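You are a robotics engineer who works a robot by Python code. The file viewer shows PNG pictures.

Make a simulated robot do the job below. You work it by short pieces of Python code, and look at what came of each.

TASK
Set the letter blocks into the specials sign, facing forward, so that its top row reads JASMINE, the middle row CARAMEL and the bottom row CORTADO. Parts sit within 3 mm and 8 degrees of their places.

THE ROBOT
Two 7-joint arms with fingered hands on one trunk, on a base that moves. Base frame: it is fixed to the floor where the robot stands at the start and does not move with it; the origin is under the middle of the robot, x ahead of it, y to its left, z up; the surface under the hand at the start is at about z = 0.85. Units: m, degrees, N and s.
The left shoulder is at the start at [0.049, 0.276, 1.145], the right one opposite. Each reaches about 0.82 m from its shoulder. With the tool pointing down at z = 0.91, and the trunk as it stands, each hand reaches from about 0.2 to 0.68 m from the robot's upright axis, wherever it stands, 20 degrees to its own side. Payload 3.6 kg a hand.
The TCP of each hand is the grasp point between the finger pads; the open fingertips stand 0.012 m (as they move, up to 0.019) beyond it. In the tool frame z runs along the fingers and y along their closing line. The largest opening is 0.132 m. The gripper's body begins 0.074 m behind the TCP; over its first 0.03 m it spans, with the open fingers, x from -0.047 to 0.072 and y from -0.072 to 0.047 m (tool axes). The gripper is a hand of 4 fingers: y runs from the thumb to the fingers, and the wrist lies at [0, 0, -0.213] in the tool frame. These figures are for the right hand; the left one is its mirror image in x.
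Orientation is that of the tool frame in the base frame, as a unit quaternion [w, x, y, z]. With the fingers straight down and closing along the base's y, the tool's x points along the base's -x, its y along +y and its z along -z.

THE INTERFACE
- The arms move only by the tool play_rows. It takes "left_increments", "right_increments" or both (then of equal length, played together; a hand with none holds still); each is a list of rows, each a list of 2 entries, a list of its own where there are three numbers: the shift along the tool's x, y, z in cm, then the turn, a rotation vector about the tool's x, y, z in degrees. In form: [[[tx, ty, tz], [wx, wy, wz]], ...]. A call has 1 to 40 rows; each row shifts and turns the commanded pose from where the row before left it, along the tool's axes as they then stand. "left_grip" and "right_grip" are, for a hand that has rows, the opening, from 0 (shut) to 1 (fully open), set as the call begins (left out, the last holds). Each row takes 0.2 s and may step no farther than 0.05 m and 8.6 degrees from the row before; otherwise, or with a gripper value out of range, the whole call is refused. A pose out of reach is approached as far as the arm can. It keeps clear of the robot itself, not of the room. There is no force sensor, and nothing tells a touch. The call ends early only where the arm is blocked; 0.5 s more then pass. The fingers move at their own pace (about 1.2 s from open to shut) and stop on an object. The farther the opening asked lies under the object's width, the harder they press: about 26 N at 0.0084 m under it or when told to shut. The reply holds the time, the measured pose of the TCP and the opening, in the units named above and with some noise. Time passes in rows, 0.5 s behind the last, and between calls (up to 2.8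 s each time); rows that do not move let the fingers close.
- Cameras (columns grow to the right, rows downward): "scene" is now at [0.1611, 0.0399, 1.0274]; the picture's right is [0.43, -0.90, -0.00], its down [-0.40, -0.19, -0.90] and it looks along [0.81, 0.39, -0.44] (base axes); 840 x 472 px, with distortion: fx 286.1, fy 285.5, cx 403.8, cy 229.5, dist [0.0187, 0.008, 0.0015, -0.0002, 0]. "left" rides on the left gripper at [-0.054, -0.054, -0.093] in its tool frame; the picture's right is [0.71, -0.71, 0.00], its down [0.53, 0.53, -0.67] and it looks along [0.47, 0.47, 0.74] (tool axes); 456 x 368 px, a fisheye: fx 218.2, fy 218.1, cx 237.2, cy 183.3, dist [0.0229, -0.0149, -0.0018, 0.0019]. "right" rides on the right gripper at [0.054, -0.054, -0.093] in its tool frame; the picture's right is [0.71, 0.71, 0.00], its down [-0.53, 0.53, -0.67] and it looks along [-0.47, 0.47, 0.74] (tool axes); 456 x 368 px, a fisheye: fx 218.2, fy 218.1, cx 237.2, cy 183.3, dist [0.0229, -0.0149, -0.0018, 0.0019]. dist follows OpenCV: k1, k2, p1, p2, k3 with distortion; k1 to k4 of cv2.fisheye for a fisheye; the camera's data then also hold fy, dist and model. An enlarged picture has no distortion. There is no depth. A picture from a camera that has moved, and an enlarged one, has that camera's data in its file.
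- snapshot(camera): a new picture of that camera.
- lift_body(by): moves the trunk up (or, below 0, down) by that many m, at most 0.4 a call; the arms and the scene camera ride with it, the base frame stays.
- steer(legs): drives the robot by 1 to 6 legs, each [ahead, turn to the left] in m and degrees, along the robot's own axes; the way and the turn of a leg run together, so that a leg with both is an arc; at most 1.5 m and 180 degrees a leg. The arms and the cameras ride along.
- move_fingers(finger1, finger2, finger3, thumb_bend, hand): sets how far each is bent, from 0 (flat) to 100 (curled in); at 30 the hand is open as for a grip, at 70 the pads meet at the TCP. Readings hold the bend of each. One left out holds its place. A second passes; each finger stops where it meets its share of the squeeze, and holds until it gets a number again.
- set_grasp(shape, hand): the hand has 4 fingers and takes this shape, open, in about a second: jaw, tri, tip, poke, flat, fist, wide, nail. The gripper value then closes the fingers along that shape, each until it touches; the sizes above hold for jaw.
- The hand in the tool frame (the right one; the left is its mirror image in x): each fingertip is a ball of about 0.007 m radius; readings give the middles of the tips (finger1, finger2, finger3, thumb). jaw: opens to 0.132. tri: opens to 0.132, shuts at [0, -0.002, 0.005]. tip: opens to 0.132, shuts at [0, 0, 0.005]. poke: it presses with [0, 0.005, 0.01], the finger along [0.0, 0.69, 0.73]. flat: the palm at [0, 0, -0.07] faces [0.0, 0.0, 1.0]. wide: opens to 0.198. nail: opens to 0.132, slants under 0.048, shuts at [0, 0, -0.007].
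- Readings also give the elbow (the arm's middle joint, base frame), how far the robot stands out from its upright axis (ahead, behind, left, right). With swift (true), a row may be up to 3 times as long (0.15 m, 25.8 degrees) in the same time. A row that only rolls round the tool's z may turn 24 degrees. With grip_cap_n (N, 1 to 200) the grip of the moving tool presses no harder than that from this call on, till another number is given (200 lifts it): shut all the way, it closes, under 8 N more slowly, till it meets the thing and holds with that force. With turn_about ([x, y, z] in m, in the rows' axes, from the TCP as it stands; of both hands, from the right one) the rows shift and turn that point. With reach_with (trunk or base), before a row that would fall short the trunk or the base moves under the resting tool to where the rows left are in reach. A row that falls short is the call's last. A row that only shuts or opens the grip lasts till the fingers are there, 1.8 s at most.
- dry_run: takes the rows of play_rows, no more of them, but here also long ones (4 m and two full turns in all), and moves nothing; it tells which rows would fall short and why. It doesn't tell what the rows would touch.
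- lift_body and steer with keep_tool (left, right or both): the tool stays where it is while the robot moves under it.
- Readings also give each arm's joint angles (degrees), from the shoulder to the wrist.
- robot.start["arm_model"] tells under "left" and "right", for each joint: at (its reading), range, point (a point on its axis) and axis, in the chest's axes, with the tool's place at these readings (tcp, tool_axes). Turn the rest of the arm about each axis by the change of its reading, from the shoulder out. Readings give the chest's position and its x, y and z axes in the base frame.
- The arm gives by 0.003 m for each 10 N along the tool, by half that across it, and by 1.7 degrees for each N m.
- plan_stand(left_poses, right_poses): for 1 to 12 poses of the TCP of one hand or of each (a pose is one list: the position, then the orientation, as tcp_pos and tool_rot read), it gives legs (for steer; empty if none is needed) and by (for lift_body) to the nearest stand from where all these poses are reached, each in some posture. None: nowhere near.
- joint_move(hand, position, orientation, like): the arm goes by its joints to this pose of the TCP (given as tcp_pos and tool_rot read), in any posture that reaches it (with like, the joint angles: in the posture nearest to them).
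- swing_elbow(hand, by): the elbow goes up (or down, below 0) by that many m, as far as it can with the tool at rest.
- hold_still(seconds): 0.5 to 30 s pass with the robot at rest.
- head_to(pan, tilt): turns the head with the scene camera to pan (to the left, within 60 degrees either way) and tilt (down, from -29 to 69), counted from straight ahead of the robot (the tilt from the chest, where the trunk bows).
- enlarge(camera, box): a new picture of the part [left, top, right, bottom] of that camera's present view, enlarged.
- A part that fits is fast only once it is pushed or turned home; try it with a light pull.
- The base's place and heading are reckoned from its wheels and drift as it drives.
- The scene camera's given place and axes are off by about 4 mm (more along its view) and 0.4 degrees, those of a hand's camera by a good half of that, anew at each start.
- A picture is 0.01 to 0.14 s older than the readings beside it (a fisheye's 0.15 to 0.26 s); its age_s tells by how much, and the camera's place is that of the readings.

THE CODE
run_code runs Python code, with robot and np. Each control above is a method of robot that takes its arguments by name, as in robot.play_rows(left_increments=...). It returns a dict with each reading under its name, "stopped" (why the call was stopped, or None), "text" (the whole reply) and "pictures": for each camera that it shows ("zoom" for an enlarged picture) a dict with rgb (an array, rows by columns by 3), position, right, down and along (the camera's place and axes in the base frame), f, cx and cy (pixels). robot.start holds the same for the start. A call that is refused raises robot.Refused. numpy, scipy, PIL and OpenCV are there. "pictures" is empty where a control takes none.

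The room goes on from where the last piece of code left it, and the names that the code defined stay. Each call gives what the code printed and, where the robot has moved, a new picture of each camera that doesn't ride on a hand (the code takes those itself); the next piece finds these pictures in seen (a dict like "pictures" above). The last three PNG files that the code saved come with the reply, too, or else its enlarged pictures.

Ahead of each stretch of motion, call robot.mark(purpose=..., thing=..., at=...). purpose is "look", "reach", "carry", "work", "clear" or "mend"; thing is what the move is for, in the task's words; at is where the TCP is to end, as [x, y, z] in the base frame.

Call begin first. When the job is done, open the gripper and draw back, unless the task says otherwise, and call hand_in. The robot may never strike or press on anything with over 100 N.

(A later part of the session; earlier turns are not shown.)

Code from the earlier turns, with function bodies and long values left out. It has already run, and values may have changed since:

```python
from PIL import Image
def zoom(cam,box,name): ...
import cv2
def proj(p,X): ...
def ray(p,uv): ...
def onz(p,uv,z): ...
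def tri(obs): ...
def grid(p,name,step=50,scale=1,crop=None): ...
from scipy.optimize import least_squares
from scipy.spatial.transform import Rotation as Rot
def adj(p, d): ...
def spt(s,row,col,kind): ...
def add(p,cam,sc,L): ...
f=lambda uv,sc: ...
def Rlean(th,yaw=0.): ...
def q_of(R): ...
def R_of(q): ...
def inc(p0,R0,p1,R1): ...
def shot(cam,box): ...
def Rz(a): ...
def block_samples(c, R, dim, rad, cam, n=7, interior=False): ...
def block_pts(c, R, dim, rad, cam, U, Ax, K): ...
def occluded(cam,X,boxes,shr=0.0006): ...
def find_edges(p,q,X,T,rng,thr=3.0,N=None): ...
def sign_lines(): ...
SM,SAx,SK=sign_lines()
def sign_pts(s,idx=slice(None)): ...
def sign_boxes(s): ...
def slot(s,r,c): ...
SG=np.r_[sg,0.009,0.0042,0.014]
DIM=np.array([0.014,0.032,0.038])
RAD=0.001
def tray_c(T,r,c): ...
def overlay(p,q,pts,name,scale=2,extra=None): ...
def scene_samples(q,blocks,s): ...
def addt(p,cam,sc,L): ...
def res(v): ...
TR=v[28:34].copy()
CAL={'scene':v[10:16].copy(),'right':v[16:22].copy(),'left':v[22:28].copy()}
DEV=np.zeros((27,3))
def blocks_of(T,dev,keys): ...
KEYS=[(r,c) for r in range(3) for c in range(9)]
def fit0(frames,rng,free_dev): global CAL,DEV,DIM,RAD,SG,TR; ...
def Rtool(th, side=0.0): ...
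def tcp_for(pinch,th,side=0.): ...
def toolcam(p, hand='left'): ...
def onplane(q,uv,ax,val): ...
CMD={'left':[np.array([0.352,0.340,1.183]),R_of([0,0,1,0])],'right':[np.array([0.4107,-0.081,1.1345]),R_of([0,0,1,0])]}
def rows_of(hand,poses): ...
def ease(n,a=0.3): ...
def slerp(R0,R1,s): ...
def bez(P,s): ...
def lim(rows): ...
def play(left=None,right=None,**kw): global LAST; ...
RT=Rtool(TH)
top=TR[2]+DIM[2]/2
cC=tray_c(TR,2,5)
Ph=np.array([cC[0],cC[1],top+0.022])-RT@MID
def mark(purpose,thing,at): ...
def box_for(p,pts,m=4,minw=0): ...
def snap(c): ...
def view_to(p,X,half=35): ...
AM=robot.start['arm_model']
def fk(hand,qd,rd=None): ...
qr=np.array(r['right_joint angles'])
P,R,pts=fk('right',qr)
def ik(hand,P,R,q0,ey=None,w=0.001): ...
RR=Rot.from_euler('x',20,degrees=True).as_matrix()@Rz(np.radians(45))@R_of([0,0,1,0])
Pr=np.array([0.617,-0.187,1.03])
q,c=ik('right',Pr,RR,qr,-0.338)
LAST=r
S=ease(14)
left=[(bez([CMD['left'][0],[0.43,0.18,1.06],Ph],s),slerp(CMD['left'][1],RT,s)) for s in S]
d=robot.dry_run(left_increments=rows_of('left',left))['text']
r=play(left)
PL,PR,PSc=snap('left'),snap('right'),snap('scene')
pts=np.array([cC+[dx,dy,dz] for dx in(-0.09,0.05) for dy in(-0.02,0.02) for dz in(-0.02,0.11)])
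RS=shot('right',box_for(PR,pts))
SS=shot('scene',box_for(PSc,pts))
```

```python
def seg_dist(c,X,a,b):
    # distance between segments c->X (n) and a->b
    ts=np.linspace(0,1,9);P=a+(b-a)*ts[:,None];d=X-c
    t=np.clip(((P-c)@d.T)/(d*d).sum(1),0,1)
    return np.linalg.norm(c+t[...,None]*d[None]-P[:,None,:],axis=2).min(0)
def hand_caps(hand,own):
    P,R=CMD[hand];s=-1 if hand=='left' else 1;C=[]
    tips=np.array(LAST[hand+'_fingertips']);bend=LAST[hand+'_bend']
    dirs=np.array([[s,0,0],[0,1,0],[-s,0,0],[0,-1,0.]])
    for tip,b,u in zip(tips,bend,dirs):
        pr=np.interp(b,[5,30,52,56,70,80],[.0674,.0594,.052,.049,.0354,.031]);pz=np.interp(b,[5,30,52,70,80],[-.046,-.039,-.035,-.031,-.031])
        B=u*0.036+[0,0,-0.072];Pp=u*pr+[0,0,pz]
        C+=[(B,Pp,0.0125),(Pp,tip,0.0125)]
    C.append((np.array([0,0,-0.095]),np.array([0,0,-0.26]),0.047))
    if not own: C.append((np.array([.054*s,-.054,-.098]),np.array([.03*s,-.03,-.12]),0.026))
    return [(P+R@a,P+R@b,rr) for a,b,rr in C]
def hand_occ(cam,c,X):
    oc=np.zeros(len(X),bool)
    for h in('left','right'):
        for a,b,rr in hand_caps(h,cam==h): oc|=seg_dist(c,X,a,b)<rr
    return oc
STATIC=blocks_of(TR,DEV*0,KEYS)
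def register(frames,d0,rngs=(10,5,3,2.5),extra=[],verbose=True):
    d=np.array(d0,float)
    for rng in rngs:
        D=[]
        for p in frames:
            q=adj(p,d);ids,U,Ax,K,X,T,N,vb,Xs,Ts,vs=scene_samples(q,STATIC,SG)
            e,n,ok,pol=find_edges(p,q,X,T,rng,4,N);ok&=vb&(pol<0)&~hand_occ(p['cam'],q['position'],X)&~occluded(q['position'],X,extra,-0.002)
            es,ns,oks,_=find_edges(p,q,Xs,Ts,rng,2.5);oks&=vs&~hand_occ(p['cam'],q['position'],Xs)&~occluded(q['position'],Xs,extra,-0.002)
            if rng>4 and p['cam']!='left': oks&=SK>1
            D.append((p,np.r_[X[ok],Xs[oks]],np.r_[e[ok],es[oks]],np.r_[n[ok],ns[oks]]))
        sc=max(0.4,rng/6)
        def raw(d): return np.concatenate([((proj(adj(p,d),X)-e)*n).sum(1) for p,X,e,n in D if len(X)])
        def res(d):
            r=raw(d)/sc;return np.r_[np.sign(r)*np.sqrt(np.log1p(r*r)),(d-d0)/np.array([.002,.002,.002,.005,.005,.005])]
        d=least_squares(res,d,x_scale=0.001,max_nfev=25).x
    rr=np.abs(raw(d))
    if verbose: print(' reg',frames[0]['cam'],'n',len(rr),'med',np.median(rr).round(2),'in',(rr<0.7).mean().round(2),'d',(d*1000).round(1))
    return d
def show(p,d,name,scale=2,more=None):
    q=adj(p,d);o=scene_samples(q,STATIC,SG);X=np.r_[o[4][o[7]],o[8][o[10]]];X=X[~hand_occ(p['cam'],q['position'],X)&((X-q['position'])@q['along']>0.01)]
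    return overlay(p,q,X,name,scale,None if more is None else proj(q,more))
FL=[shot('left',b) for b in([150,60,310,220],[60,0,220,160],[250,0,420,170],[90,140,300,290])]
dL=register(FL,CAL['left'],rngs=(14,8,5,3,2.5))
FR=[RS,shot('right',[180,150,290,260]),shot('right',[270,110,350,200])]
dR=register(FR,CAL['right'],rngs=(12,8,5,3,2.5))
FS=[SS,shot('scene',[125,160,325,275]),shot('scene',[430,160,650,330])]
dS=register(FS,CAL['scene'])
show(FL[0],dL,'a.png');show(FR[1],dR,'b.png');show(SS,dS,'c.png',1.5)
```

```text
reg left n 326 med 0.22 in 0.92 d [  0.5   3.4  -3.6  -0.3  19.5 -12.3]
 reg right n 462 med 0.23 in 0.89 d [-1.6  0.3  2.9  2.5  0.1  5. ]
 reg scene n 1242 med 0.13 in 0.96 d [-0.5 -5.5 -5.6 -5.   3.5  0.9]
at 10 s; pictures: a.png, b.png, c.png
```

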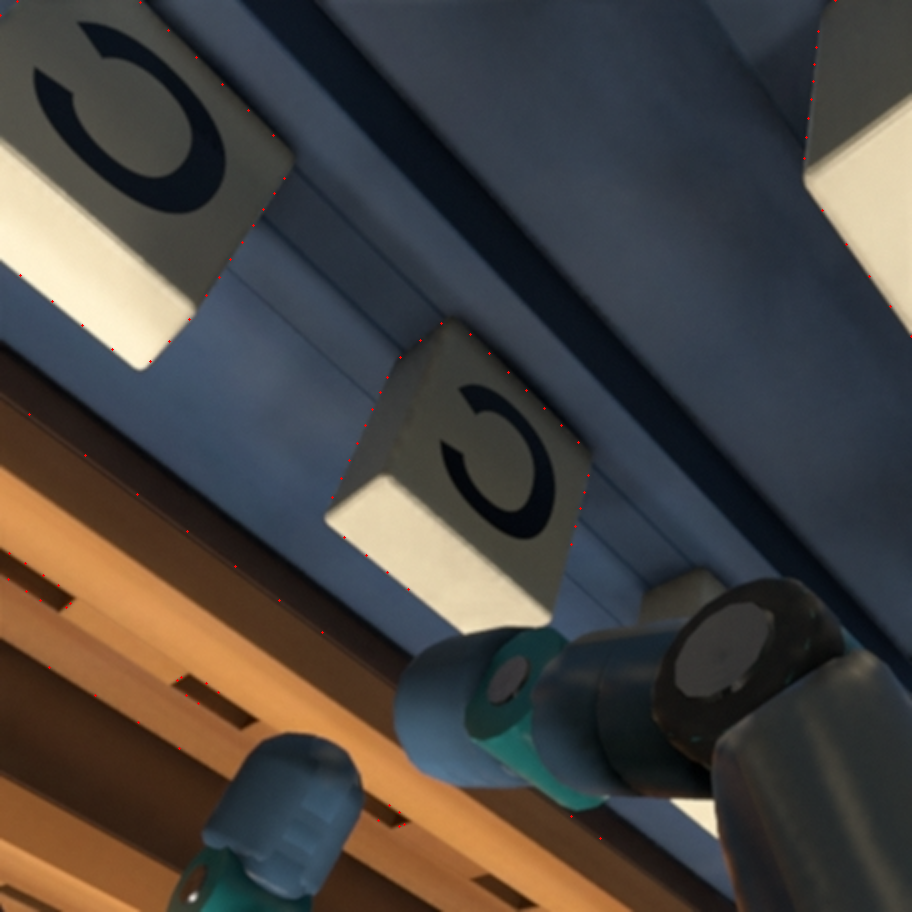

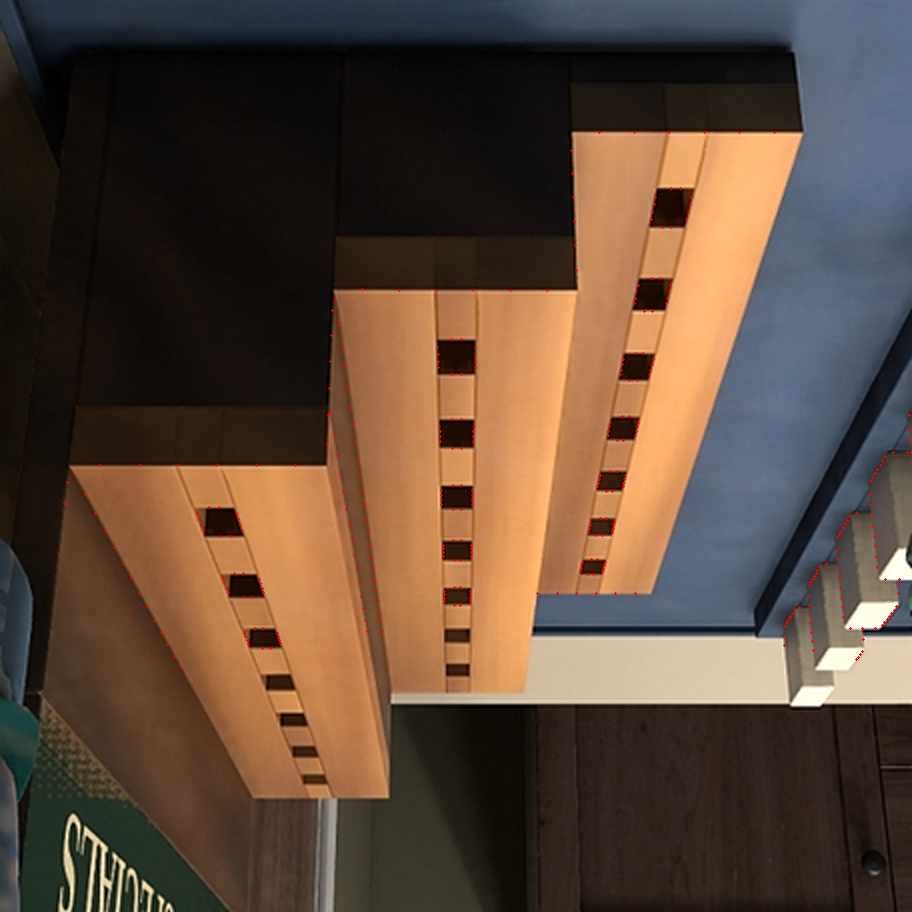

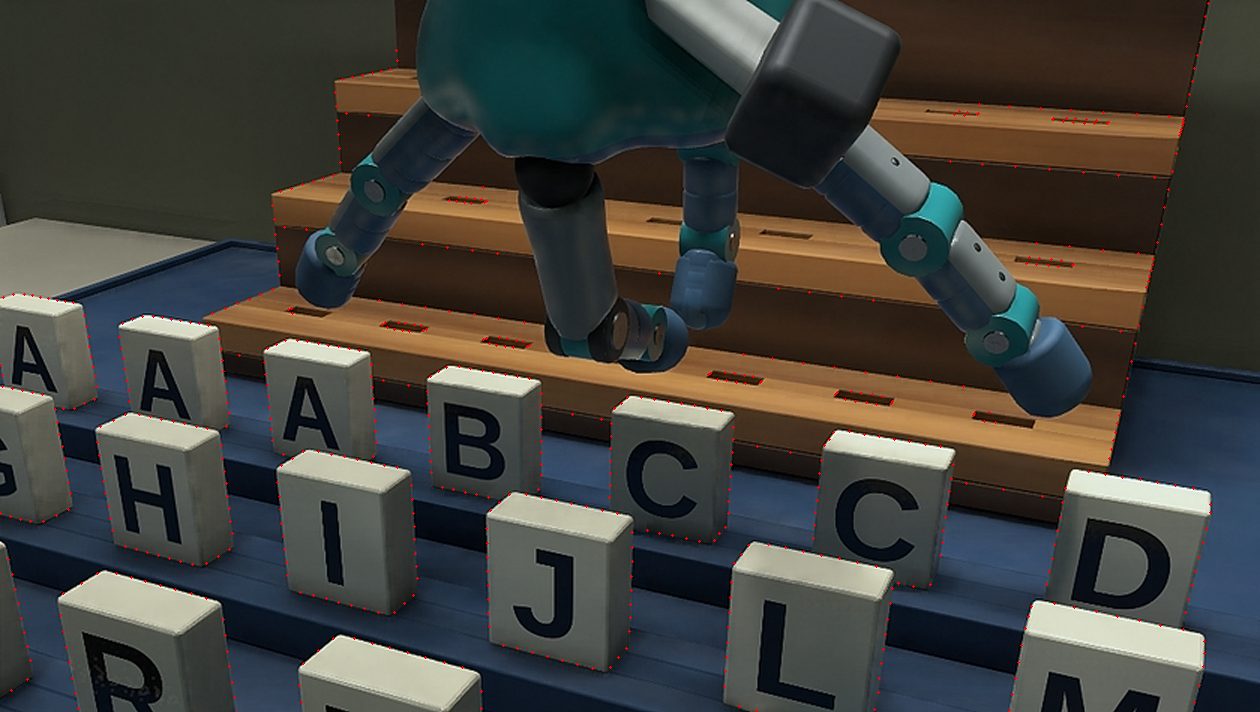

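```python
qL=adj(FL[0],dL);qS=adj(SS,dS);qR=adj(RS,dR)
P,R=CMD['left']
print('given cam in tool',R.T@(FL[0]['position']-P),R.T@FL[0]['along'],R.T@FL[0]['right'])
print('fitted cam in tool',R.T@(qL['position']-P),R.T@qL['along'],R.T@qL['right'])
print('ages',FL[0]['age_s'],PL['age_s'],FL[0]['position'],PL['position'])
ref=np.array([cC[0],cC[1],top])
def rep(n,ob):
    X,e=tri(ob);print(n,'rel C top',((X-ref)*1000).round(1),'tool',(R.T@(X-P)*1000).round(1),e);return X
rep('thumb DIP disc',[(qL,f((508,680),2)),(qS,f((659,335),1.5))])
rep('thumb PIP disc',[(qL,f((721,650),2)),(qS,f((620,329),1.5))])
rep('f2 DIP disc',[(qL,f((195,885),2)),(qR,f((277,616),2.5))])
rep('f2 PIP disc',[(qS,f((734,240),1.5)),(qR,f((317,782),2.5))])
rep('f2 cap',[(qL,f((303,795),2)),(qS,f((703,296),1.5)),(qR,f((281,543),2.5))])
rep('thumb cap',[(qL,f((475,708),2)),(qS,f((655,339),1.5))])
rep('f1 cap',[(qS,f((1047,372),1.5)),(qR,f((753,350),2.5))])
tips=np.array(LAST['left_fingertips'])
print('tips by cmd',(P+tips@R.T-ref)*1000)
W=P+tips@R.T
print(proj(qL,W[[1,3]])*2,proj(qS,W)*1.5,proj(qR,W)*2.5)
print('mm/px',np.linalg.norm(W[1]-qR['position'])/qR['f']/2.5*1000,np.linalg.norm(W[1]-qS['position'])/qS['f']/1.5*1000)
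```

```text
given cam in tool [-0.0542 -0.0514 -0.0932] [0.4713 0.4714 0.7455] [ 0.7072 -0.7071 -0.    ]
fitted cam in tool [-0.0538 -0.0517 -0.0982] [0.4851 0.4576 0.7452] [ 0.6913 -0.7225 -0.0064]
ages 0.208 0.208 [0.3754 0.097  0.9987] [0.3754 0.097  0.9987]
thumb DIP disc rel C top [-25.8  -3.6  30.6] tool [ -3.8  -4.5 -14.3] [6.3, 3.4]
thumb PIP disc rel C top [-55.1  -5.2  40.7] tool [ -5.7 -29.1 -33. ] [7.0, 3.2]
f2 DIP disc rel C top [25.3 -4.4 45.3] tool [ -4.1  48.7 -12.6] [0.6, 0.3]
f2 PIP disc rel C top [19.3 -5.2 58.9] tool [ -5.   47.2 -27.3] [37.4, 36.1]
f2 cap rel C top [20.7  1.6 28.8] tool [ 1.7 39.2  1.7] [4.4, 5.5, 3.8]
thumb cap rel C top [-11.9   2.7  24.6] tool [ 2.6  6.8 -4.4] [5.8, 3.4]
f1 cap rel C top [-21.8 -95.2  34.1] tool [-95.4   1.3 -16.2] [4.6, 4.4]
tips by cmd [[-21.2316 -97.3042  28.8584]
 [ 18.6962  -0.9762  23.9768]
 [-20.0642  97.1934  28.6421]
 [-11.7036   0.4103  25.3461]]
[[299.5519 748.0883]
 [450.7559 692.7444]] [[1050.2809  388.1617]
 [ 702.4208  309.1988]
 [ 331.1377  286.2401]
 [ 659.1701  334.0506]] [[749.1949 298.409 ]
 [293.5145 501.8372]
 [366.2401 686.5984]
 [466.3684 511.4373]]
mm/px 0.18316776265143905 0.2876594626112415
at 10 s; pictures: none, as the robot has not moved
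```

```python
r=robot.move_fingers(thumb_bend=73,hand='left');LAST=r
print(r['clock'],r['left_bend'],r['left_fingertips'],(np.array(r['left_tcp_pos'])-CMD['left'][0])*1000,Rot.from_matrix(R_of(r['left_tool_rot'])@CMD['left'][1].T).as_rotvec(degrees=True))
FL=[shot('left',b) for b in([150,90,310,250],[60,0,220,160],[250,0,420,170],[90,140,300,290])]
dL=register(FL,CAL['left'],rngs=(14,8,5,3,2.5))
RS=shot('right',[270,190,340,260]);FR=[RS,shot('right',[180,150,290,260]),shot('right',[270,110,350,200])]
dR=register(FR,dR,rngs=(8,5,3,2.5))
SS=shot('scene',[360,150,500,240]);FS=[SS,shot('scene',[125,160,325,275]),shot('scene',[430,160,650,330])]
dS=register(FS,dS)
qL=adj(FL[0],dL);qS=adj(SS,dS);qR=adj(RS,dR)
print('fitted cam in tool',R.T@(qL['position']-P),R.T@qL['along'],R.T@qL['right'])
def balls(p,q,W,name,scale,rad=0.007):
    im=cv2.resize(p['rgb'],None,fx=scale,fy=scale,interpolation=cv2.INTER_CUBIC);im=(255*(im/255.)**0.7).astype(np.uint8)
    for w in W:
        d=w-q['position'];d/=np.linalg.norm(d);a=np.cross(d,[0,0,1.]);a/=np.linalg.norm(a);b=np.cross(d,a);t=np.linspace(0,2*np.pi,40)
        u=(proj(q,w+rad*(np.cos(t)[:,None]*a+np.sin(t)[:,None]*b))+0.5)*scale-0.5
        if np.abs(u).max()<5000: cv2.polylines(im,[u.round().astype(np.int32)],True,(255,0,0),1)
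    Image.fromarray(im).save(name)
W=P+np.array(r['left_fingertips'])@R.T
balls(FL[0],qL,W,'a.png',2);balls(RS,qR,W,'b.png',2);balls(SS,qS,W,'c.png',1.5)
```

```text
11.2 [5.0, 52.0, 5.0, 73.0] [[-0.0975, 0.0002, -0.011], [-0.0008, 0.0358, 0.0057], [0.097, -0.0005, -0.011], [0.0002, -0.0027, 0.0019]] [3.617  0.6156 0.9016] [-0.0969 -0.0585  0.1146]
 reg left n 98 med 0.07 in 0.87 d [ -2.    1.    2.9  -9.9  -5.2 -10.2]
 reg right n 441 med 0.24 in 0.89 d [-1.5  0.5  3.1  2.9 -0.1  4.5]
 reg scene n 871 med 0.16 in 0.98 d [-0.5 -5.4 -5.6 -4.9  3.6  0.9]
fitted cam in tool [-0.0528 -0.0465 -0.0925] [0.4734 0.4816 0.7375] [ 0.7033 -0.7108  0.0127]
at 11 s; pictures: scene, a.png, b.png, c.png
```

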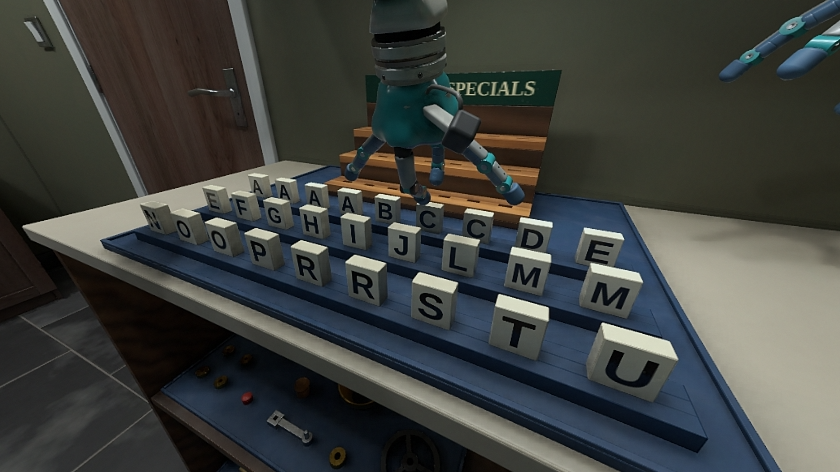

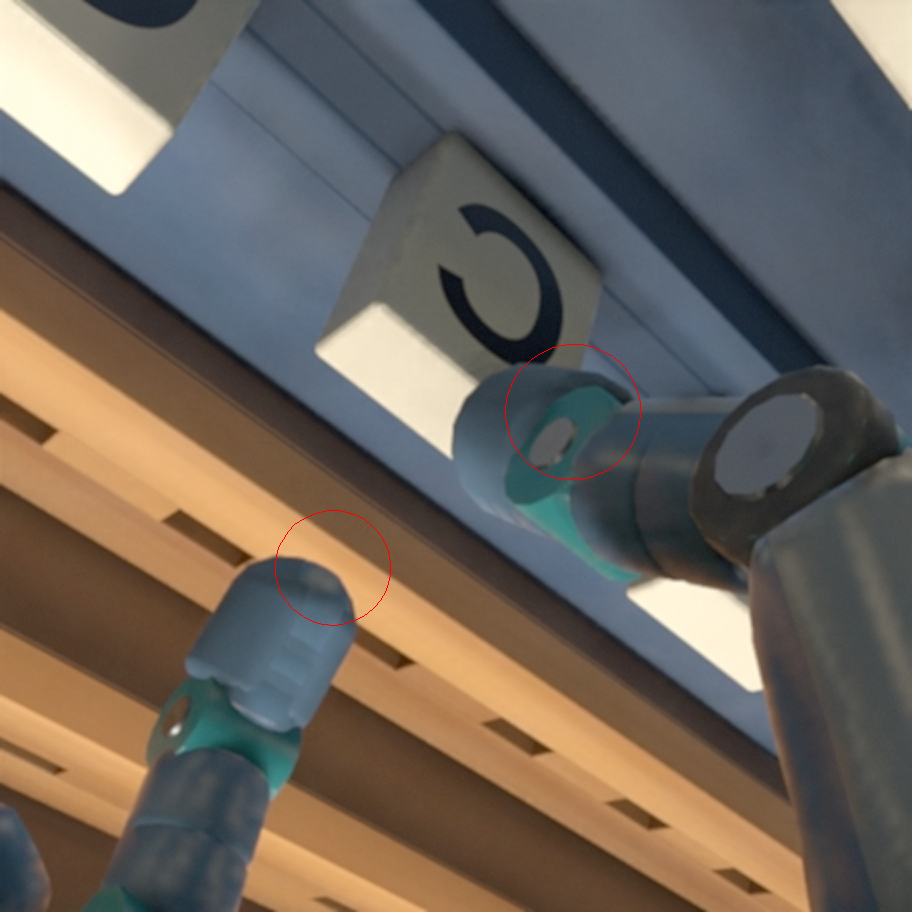

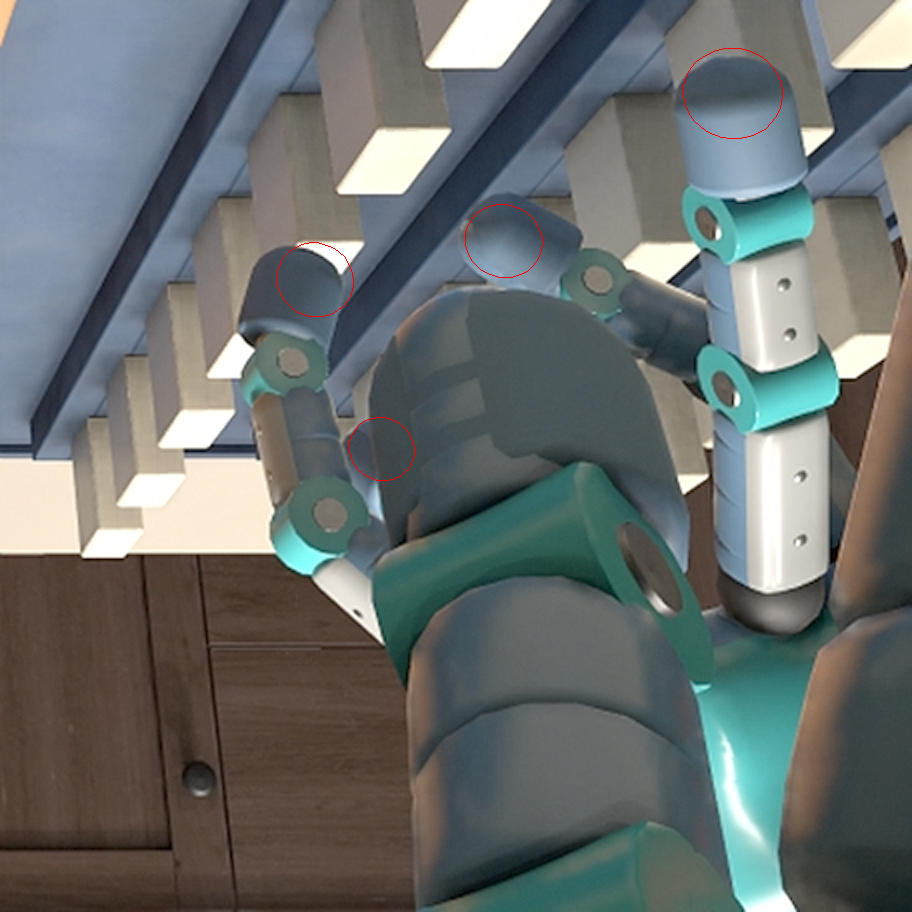

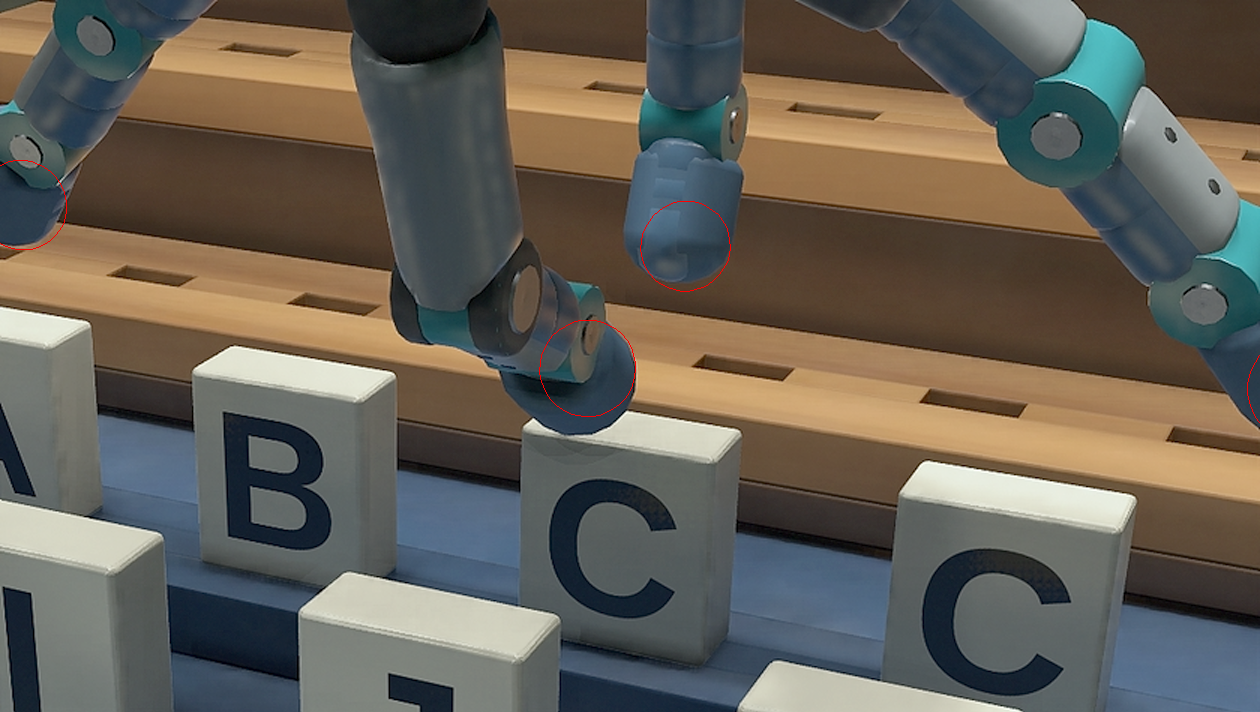

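```python
def d_from(p,pos,C):
    C0=np.array([p['right'],p['down'],p['along']]).T;U,_,Vt=np.linalg.svd(C0);C0=U@Vt
    return np.r_[C0.T@(pos-p['position']),Rot.from_matrix(C0.T@C).as_rotvec()]
def camC(q): return np.array([q['right'],q['down'],q['along']]).T
tq=toolcam(FL[0]);MOUNT=[tq['position'].copy(),camC(tq)];U_,_,V_=np.linalg.svd(MOUNT[1]);MOUNT[1]=U_@V_
for off in([0.0023,0.001,0.001],[0.0023,0.002,0.003],[0.0,0.002,0.003]):
    d0=d_from(FL[0],P+off+R@MOUNT[0],R@MOUNT[1])
    dL=register(FL,d0,rngs=(14,10,8,5,3,2.5));qL=adj(FL[0],dL)
    print('fitted cam in tool',R.T@(qL['position']-P),Rot.from_matrix(camC(qL)@(R@MOUNT[1]).T).as_rotvec(degrees=True))
show(FL[0],dL,'a.png');show(FL[1],dL,'b.png');show(FL[2],dL,'c.png')
```

```text
reg left n 340 med 0.2 in 0.89 d [ 2.9 -1.  -1.9  2.2  2.9 -3.5]
fitted cam in tool [-0.0527 -0.0532 -0.0947] [-0.2746  0.0167  0.2596]
 reg left n 340 med 0.2 in 0.89 d [ 2.9 -1.  -1.9  2.2  2.9 -3.5]
fitted cam in tool [-0.0527 -0.0532 -0.0947] [-0.2748  0.0169  0.2595]
 reg left n 340 med 0.2 in 0.89 d [ 2.9 -1.  -1.9  2.2  2.9 -3.5]
fitted cam in tool [-0.0527 -0.0532 -0.0947] [-0.275   0.0166  0.2595]
at 11 s; pictures: a.png, b.png, c.png
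```

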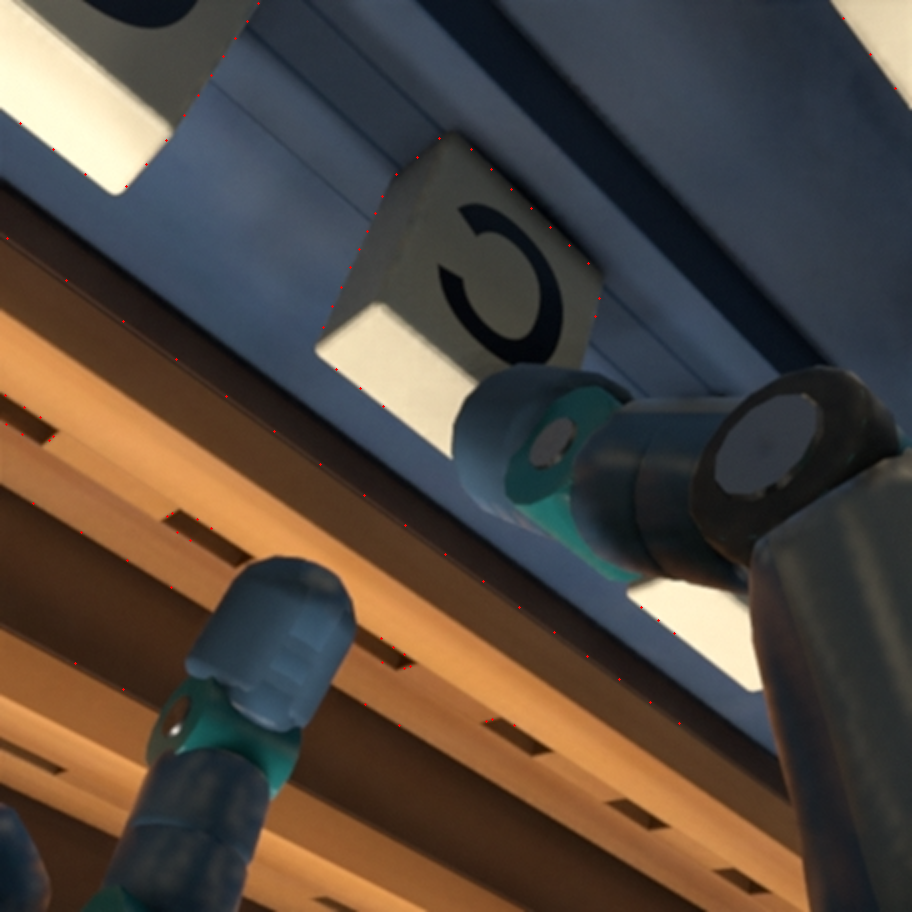

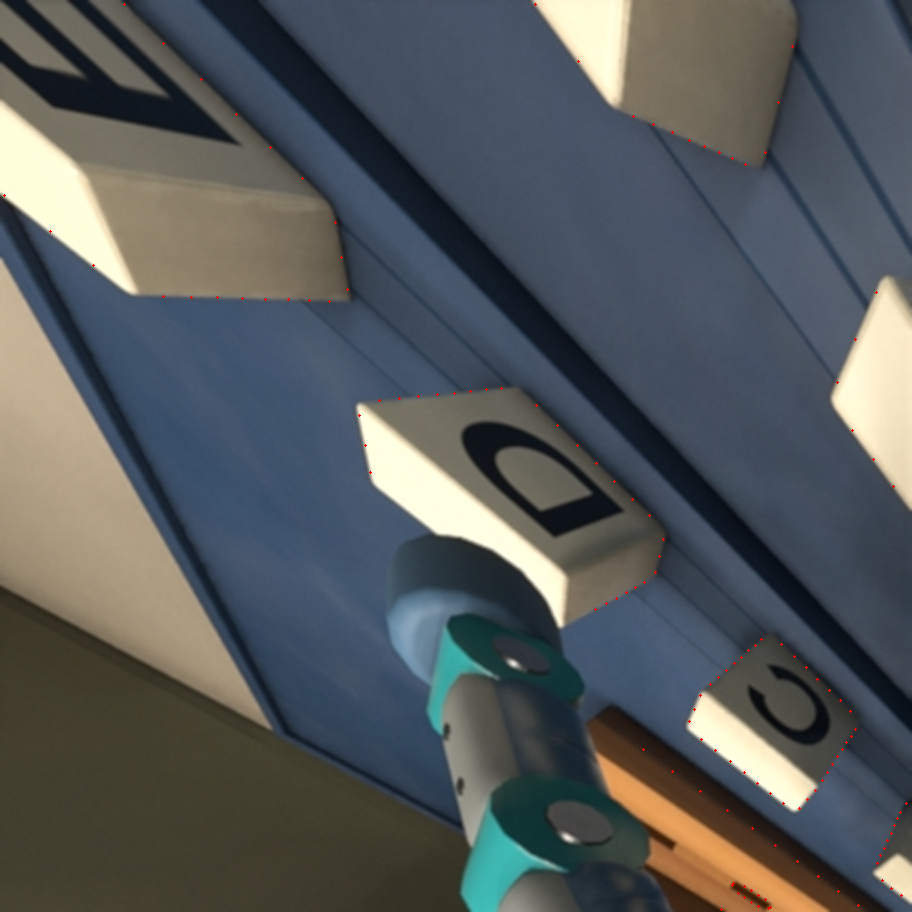

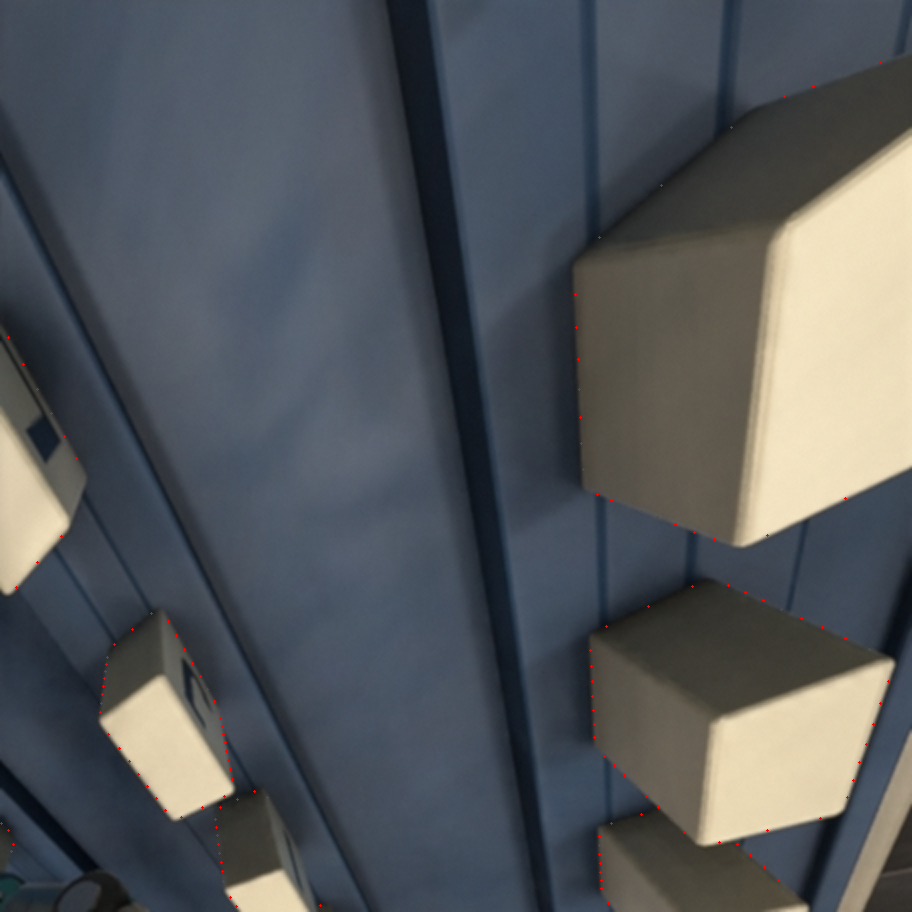

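```python
rep('thumb DIP disc',[(qL,f((552,442),2)),(qS,f((591,333),1.5)),(qR,f((596,279),2))])
rep('thumb PIP disc',[(qL,f((766,445),2)),(qS,f((525,299),1.5))])
rep('f2 DIP disc',[(qL,f((177,717),2)),(qR,f((291,362),2)),(qS,f((735,122),1.5))])
print('f2 PIP disc',(onplane(qR,f([(329,515)],2),1,cC[1]-0.0075)-ref)*1000)
rep('f2 cap',[(qL,f((291,620),2)),(qS,f((680,228),1.5)),(qR,f((297,293),2))])
rep('thumb cap',[(qL,f((528,437),2)),(qS,f((578,374),1.5)),(qR,f((507,240),2))])
print('tips by cmd',(W-ref)*1000)
for nm,uv in(('f2 inner',(343,288)),('f2 end',(290,245)),('f2 outer',(239,328)),('thumb inner',(460,232)),('thumb low',(510,193)),('f2 PIP outer',(272,530))):
    print(nm,((onplane(qR,f([uv],2),1,cC[1]+0.001)-ref)*1000).round(1))
```

```text
thumb DIP disc rel C top [-33.1  -5.3  25.9] tool [ -5.6 -12.8 -12.1] [0.8, 1.5, 0.7]
thumb PIP disc rel C top [-58.8  -6.   38.8] tool [ -6.5 -33.3 -32.3] [0.6, 0.5]
f2 DIP disc rel C top [26.6 -5.5 42. ] tool [-5.2 49.  -9. ] [0.5, 0.6, 1.4]
f2 PIP disc [[24.0624 -7.5    70.8562]]
f2 cap rel C top [21.6  1.3 25.7] tool [ 1.5 39.1  5. ] [1.7, 1.4, 0.6]
thumb cap rel C top [-20.4   1.1  15. ] tool [ 0.9 -4.2  2.2] [2.6, 1.0, 1.0]
tips by cmd [[-21.2316 -97.3042  28.8584]
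 [ 18.6962  -0.9762  23.9768]
 [-20.0642  97.1934  28.6421]
 [-19.0826   0.3799  15.6937]]
f2 inner [[12.9  1.  25. ]]
f2 end [[21.9  1.  16.3]]
f2 outer [[33.8  1.  32.9]]
thumb inner [[-11.3   1.   13.7]]
thumb low [[-22.4   1.    5.6]]
f2 PIP outer [[32.4  1.  71.4]]
at 11 s; pictures: none, as the robot has not moved
```

```python
OFF=np.array([0.001,0.0013,0.0])
MOUNT=[R.T@(qL['position']-P-OFF),R.T@camC(qL)]
TH=20;RT=Rtool(TH);MID=np.array([0,0.0182,0.0012]);DEPTH=0.0055
Pg=np.array([cC[0],cC[1],top-DEPTH])-RT@MID-OFF
P0,R0=CMD['left'];S=ease(5,0.45)
mark('reach','letter block C',Pg)
r=play([(P0+(Pg-P0)*[min(1,2*s),min(1,2*s),s],slerp(R0,RT,min(1,2*s))) for s in S])
r=robot.move_fingers(finger2=56.5,thumb_bend=79.2,hand='left');LAST=r
print(r['clock'],r['left_bend'],r['left_fingertips'],r['left_opening'],(np.array(r['left_tcp_pos'])-CMD['left'][0])*1000)
def left_reg(boxes,extra=[],rngs=(12,8,5,3,2.5),off=None):
    FL=[shot('left',b) for b in boxes];P,R=CMD['left'];off=OFF if off is None else off
    dL=register(FL,d_from(FL[0],P+off+R@MOUNT[0],R@MOUNT[1]),rngs=rngs,extra=extra);q=adj(FL[0],dL)
    Ra=camC(q)@MOUNT[1].T;Pa=q['position']-Ra@MOUNT[0]
    print(' actual-cmd mm',((Pa-P)*1000).round(2),'deg',Rot.from_matrix(Ra@R.T).as_rotvec(degrees=True).round(2))
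    return FL,dL,Pa,Ra
FL,dL,Pa,Ra=left_reg([[150,110,310,270],[60,0,220,160],[250,0,420,170],[90,140,300,290]])
show(FL[0],dL,'a.png')
RS=shot('right',[270,170,340,240]);show(RS,dR,'b.png')
SS=shot('scene',[360,170,500,260]);show(SS,dS,'c.png',1.5)
```

```text
left t 12.5 stopped None read-cmd mm [ 1.  -0.7  1.4] deg [ 0.24 -0.2   0.09]
13.5 [5.0, 56.0, 5.0, 79.0] [[-0.0975, 0.0002, -0.011], [-0.0004, 0.03, 0.0043], [0.097, -0.0005, -0.011], [-0.0008, 0.0048, -0.0034]] 0.0824 [ 1.1252 -0.6882  1.6338]
 reg left n 230 med 0.25 in 0.83 d [ 3.5  0.2 -2.2  1.   2.6 -1.9]
 actual-cmd mm [-0.46  1.43  0.27] deg [ 0.36 -0.11 -0.02]
at 14 s; pictures: scene, a.png, b.png, c.png
```

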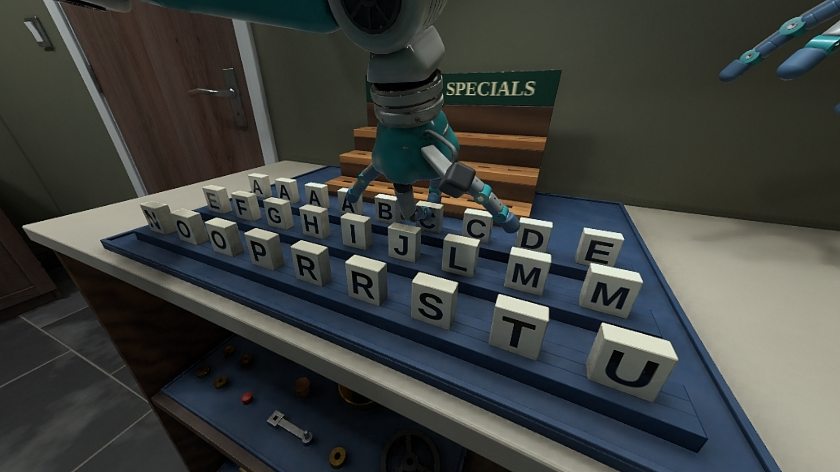

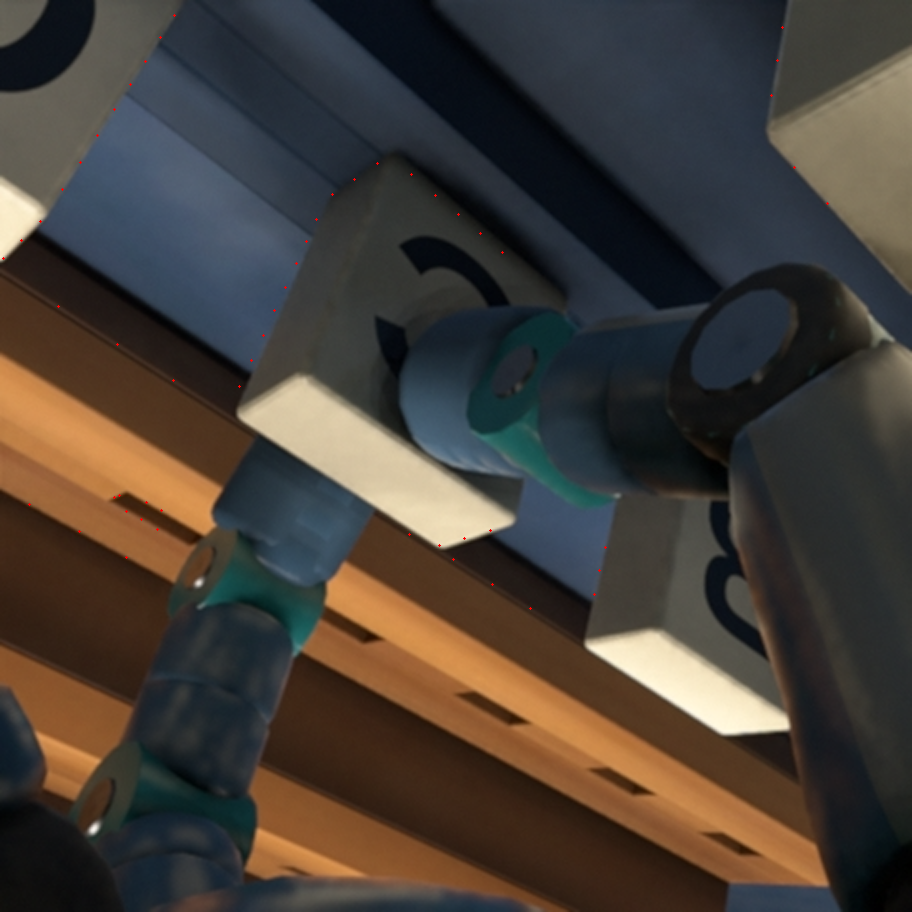

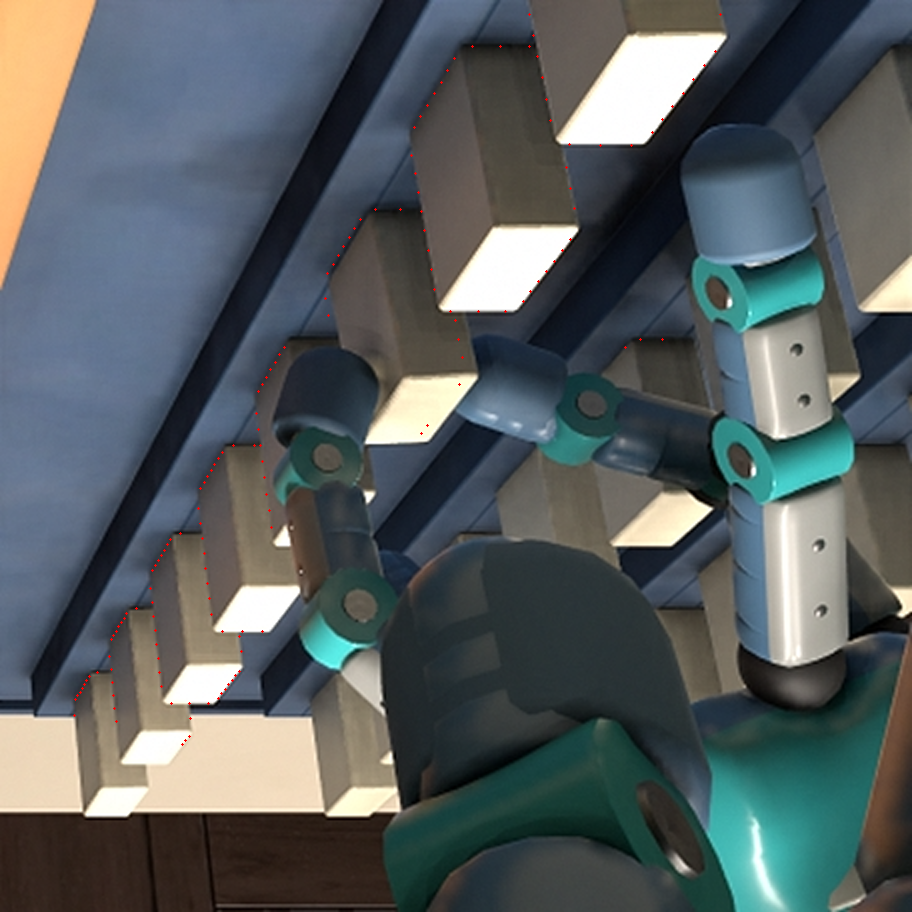

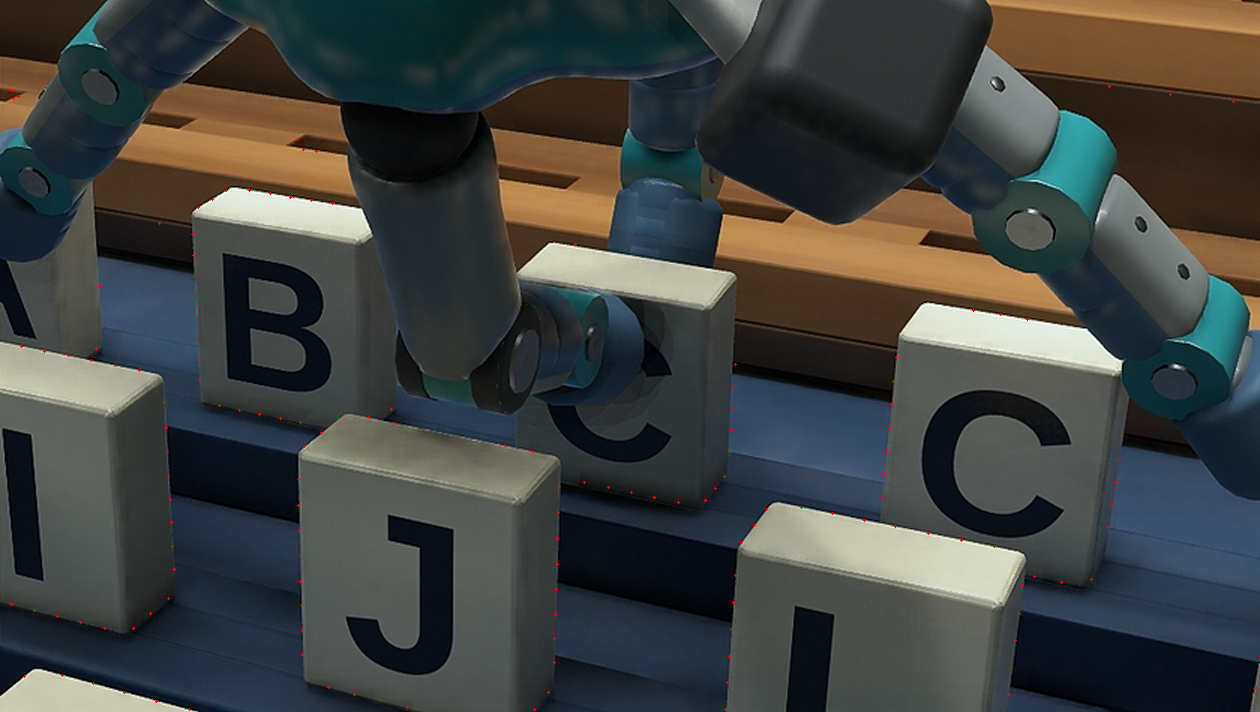

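```python
def fit_block(fr,c0,R0,rngs=(14,8,5,3,2.5),verbose=True,pri=(.003,.1)):
    # fr: list of (frame, d)
    x=np.zeros(6);qs=[adj(p,d) for p,d in fr]
    pose=lambda x:(c0+x[:3],Rot.from_rotvec(x[3:]).as_matrix()@R0)
    boxes=sign_boxes(SG)+[(c,R,DIM/2) for c,R in STATIC.values()]
    for rng in rngs:
        c,R=pose(x);D=[]
        for (p,_),q in zip(fr,qs):
            sm=block_samples(c,R,DIM,RAD,q['position'],n=16,interior=rng<6);U=np.array([s[0] for s in sm]);Ax=np.array([s[1] for s in sm]);K=np.array([s[2] for s in sm])
            n=len(U);X,T,N=block_pts(np.tile(c,(n,1)),np.tile(R,(n,1,1)),DIM,RAD,q['position'],U,Ax,K)
            mmpx=np.linalg.norm(c-q['position'])/q['f']*1000
            rg=max(2.5,rng*min(1,0.22/mmpx))
            e,nn,ok,pol=find_edges(p,q,X,T,rg,2.5,N)
            ok&=~occluded(q['position'],X,boxes,-0.0003)&~hand_occ(p['cam'],q['position'],X)&((K==0)|(U[:,2]>0.99))
            D.append((q,U[ok],Ax[ok],K[ok],e[ok],nn[ok]))
        sc=max(0.4,rng/6)
        def raw(x):
            c,R=pose(x);o=[]
            for q,U,Ax,K,e,nn in D:
                n=len(U)
                o.append(((proj(q,block_pts(np.tile(c,(n,1)),np.tile(R,(n,1,1)),DIM,RAD,q['position'],U,Ax,K)[0])-e)*nn).sum(1)*np.where(K==1,0.5,1) if n else np.zeros(0))
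            return o
        def res(x):
            r=np.concatenate(raw(x))/sc;return np.r_[np.sign(r)*np.sqrt(np.log1p(r*r)),x[:3]/pri[0],x[3:]/pri[1]]
        x=least_squares(res,x,x_scale=[.001]*3+[.03]*3,max_nfev=25).x
    info=[(fr[i][0]['cam'],len(a),int((np.abs(a)<0.8).sum()),round(float(np.median(np.abs(a))),2) if len(a) else None) for i,a in enumerate(raw(x))]
    if verbose: print(' block fit',info)
    return (*pose(x),sum(i[2] for i in info))
def block_outline(q,c,R):
    sm=block_samples(c,R,DIM,RAD,q['position'],n=16,interior=True);U=np.array([s[0] for s in sm]);Ax=np.array([s[1] for s in sm]);K=np.array([s[2] for s in sm]);n=len(U)
    return block_pts(np.tile(c,(n,1)),np.tile(R,(n,1,1)),DIM,RAD,q['position'],U,Ax,K)[0]
def ang(R): return Rot.from_matrix(Rz(SG[3]).T@R).as_rotvec(degrees=True).round(1)
c0,R0=STATIC.pop((2,5))
dR=register([RS,shot('right',[180,150,290,260])],dR,rngs=(4,3,2.5));dS=register([SS,shot('scene',[430,160,650,330])],dS,rngs=(4,3,2.5))
c,Rb,_=fit_block([(FL[0],dL),(RS,dR),(SS,dS)],c0,R0)
print((c-c0)*1000,ang(Rb));INH=[Ra.T@(c-Pa),Ra.T@Rb];print('in hand',INH[0]*1000)
show(FL[0],dL,'a.png',2,block_outline(adj(FL[0],dL),c,Rb))
```

```text
reg right n 373 med 0.26 in 0.87 d [-1.6  0.5  3.3  2.8 -0.1  4.3]
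 reg scene n 391 med 0.14 in 0.95 d [-0.4 -5.5 -5.7 -5.2  3.3  1.3]
 block fit [('left', 47, 34, 0.37), ('right', 41, 39, 0.1), ('scene', 31, 16, 0.75)]
[-1.7127  0.02    0.0318] [ 0.6 -2.7 -0.2]
in hand [-0.1548 13.6991 12.7973]
at 14 s; pictures: a.png
```

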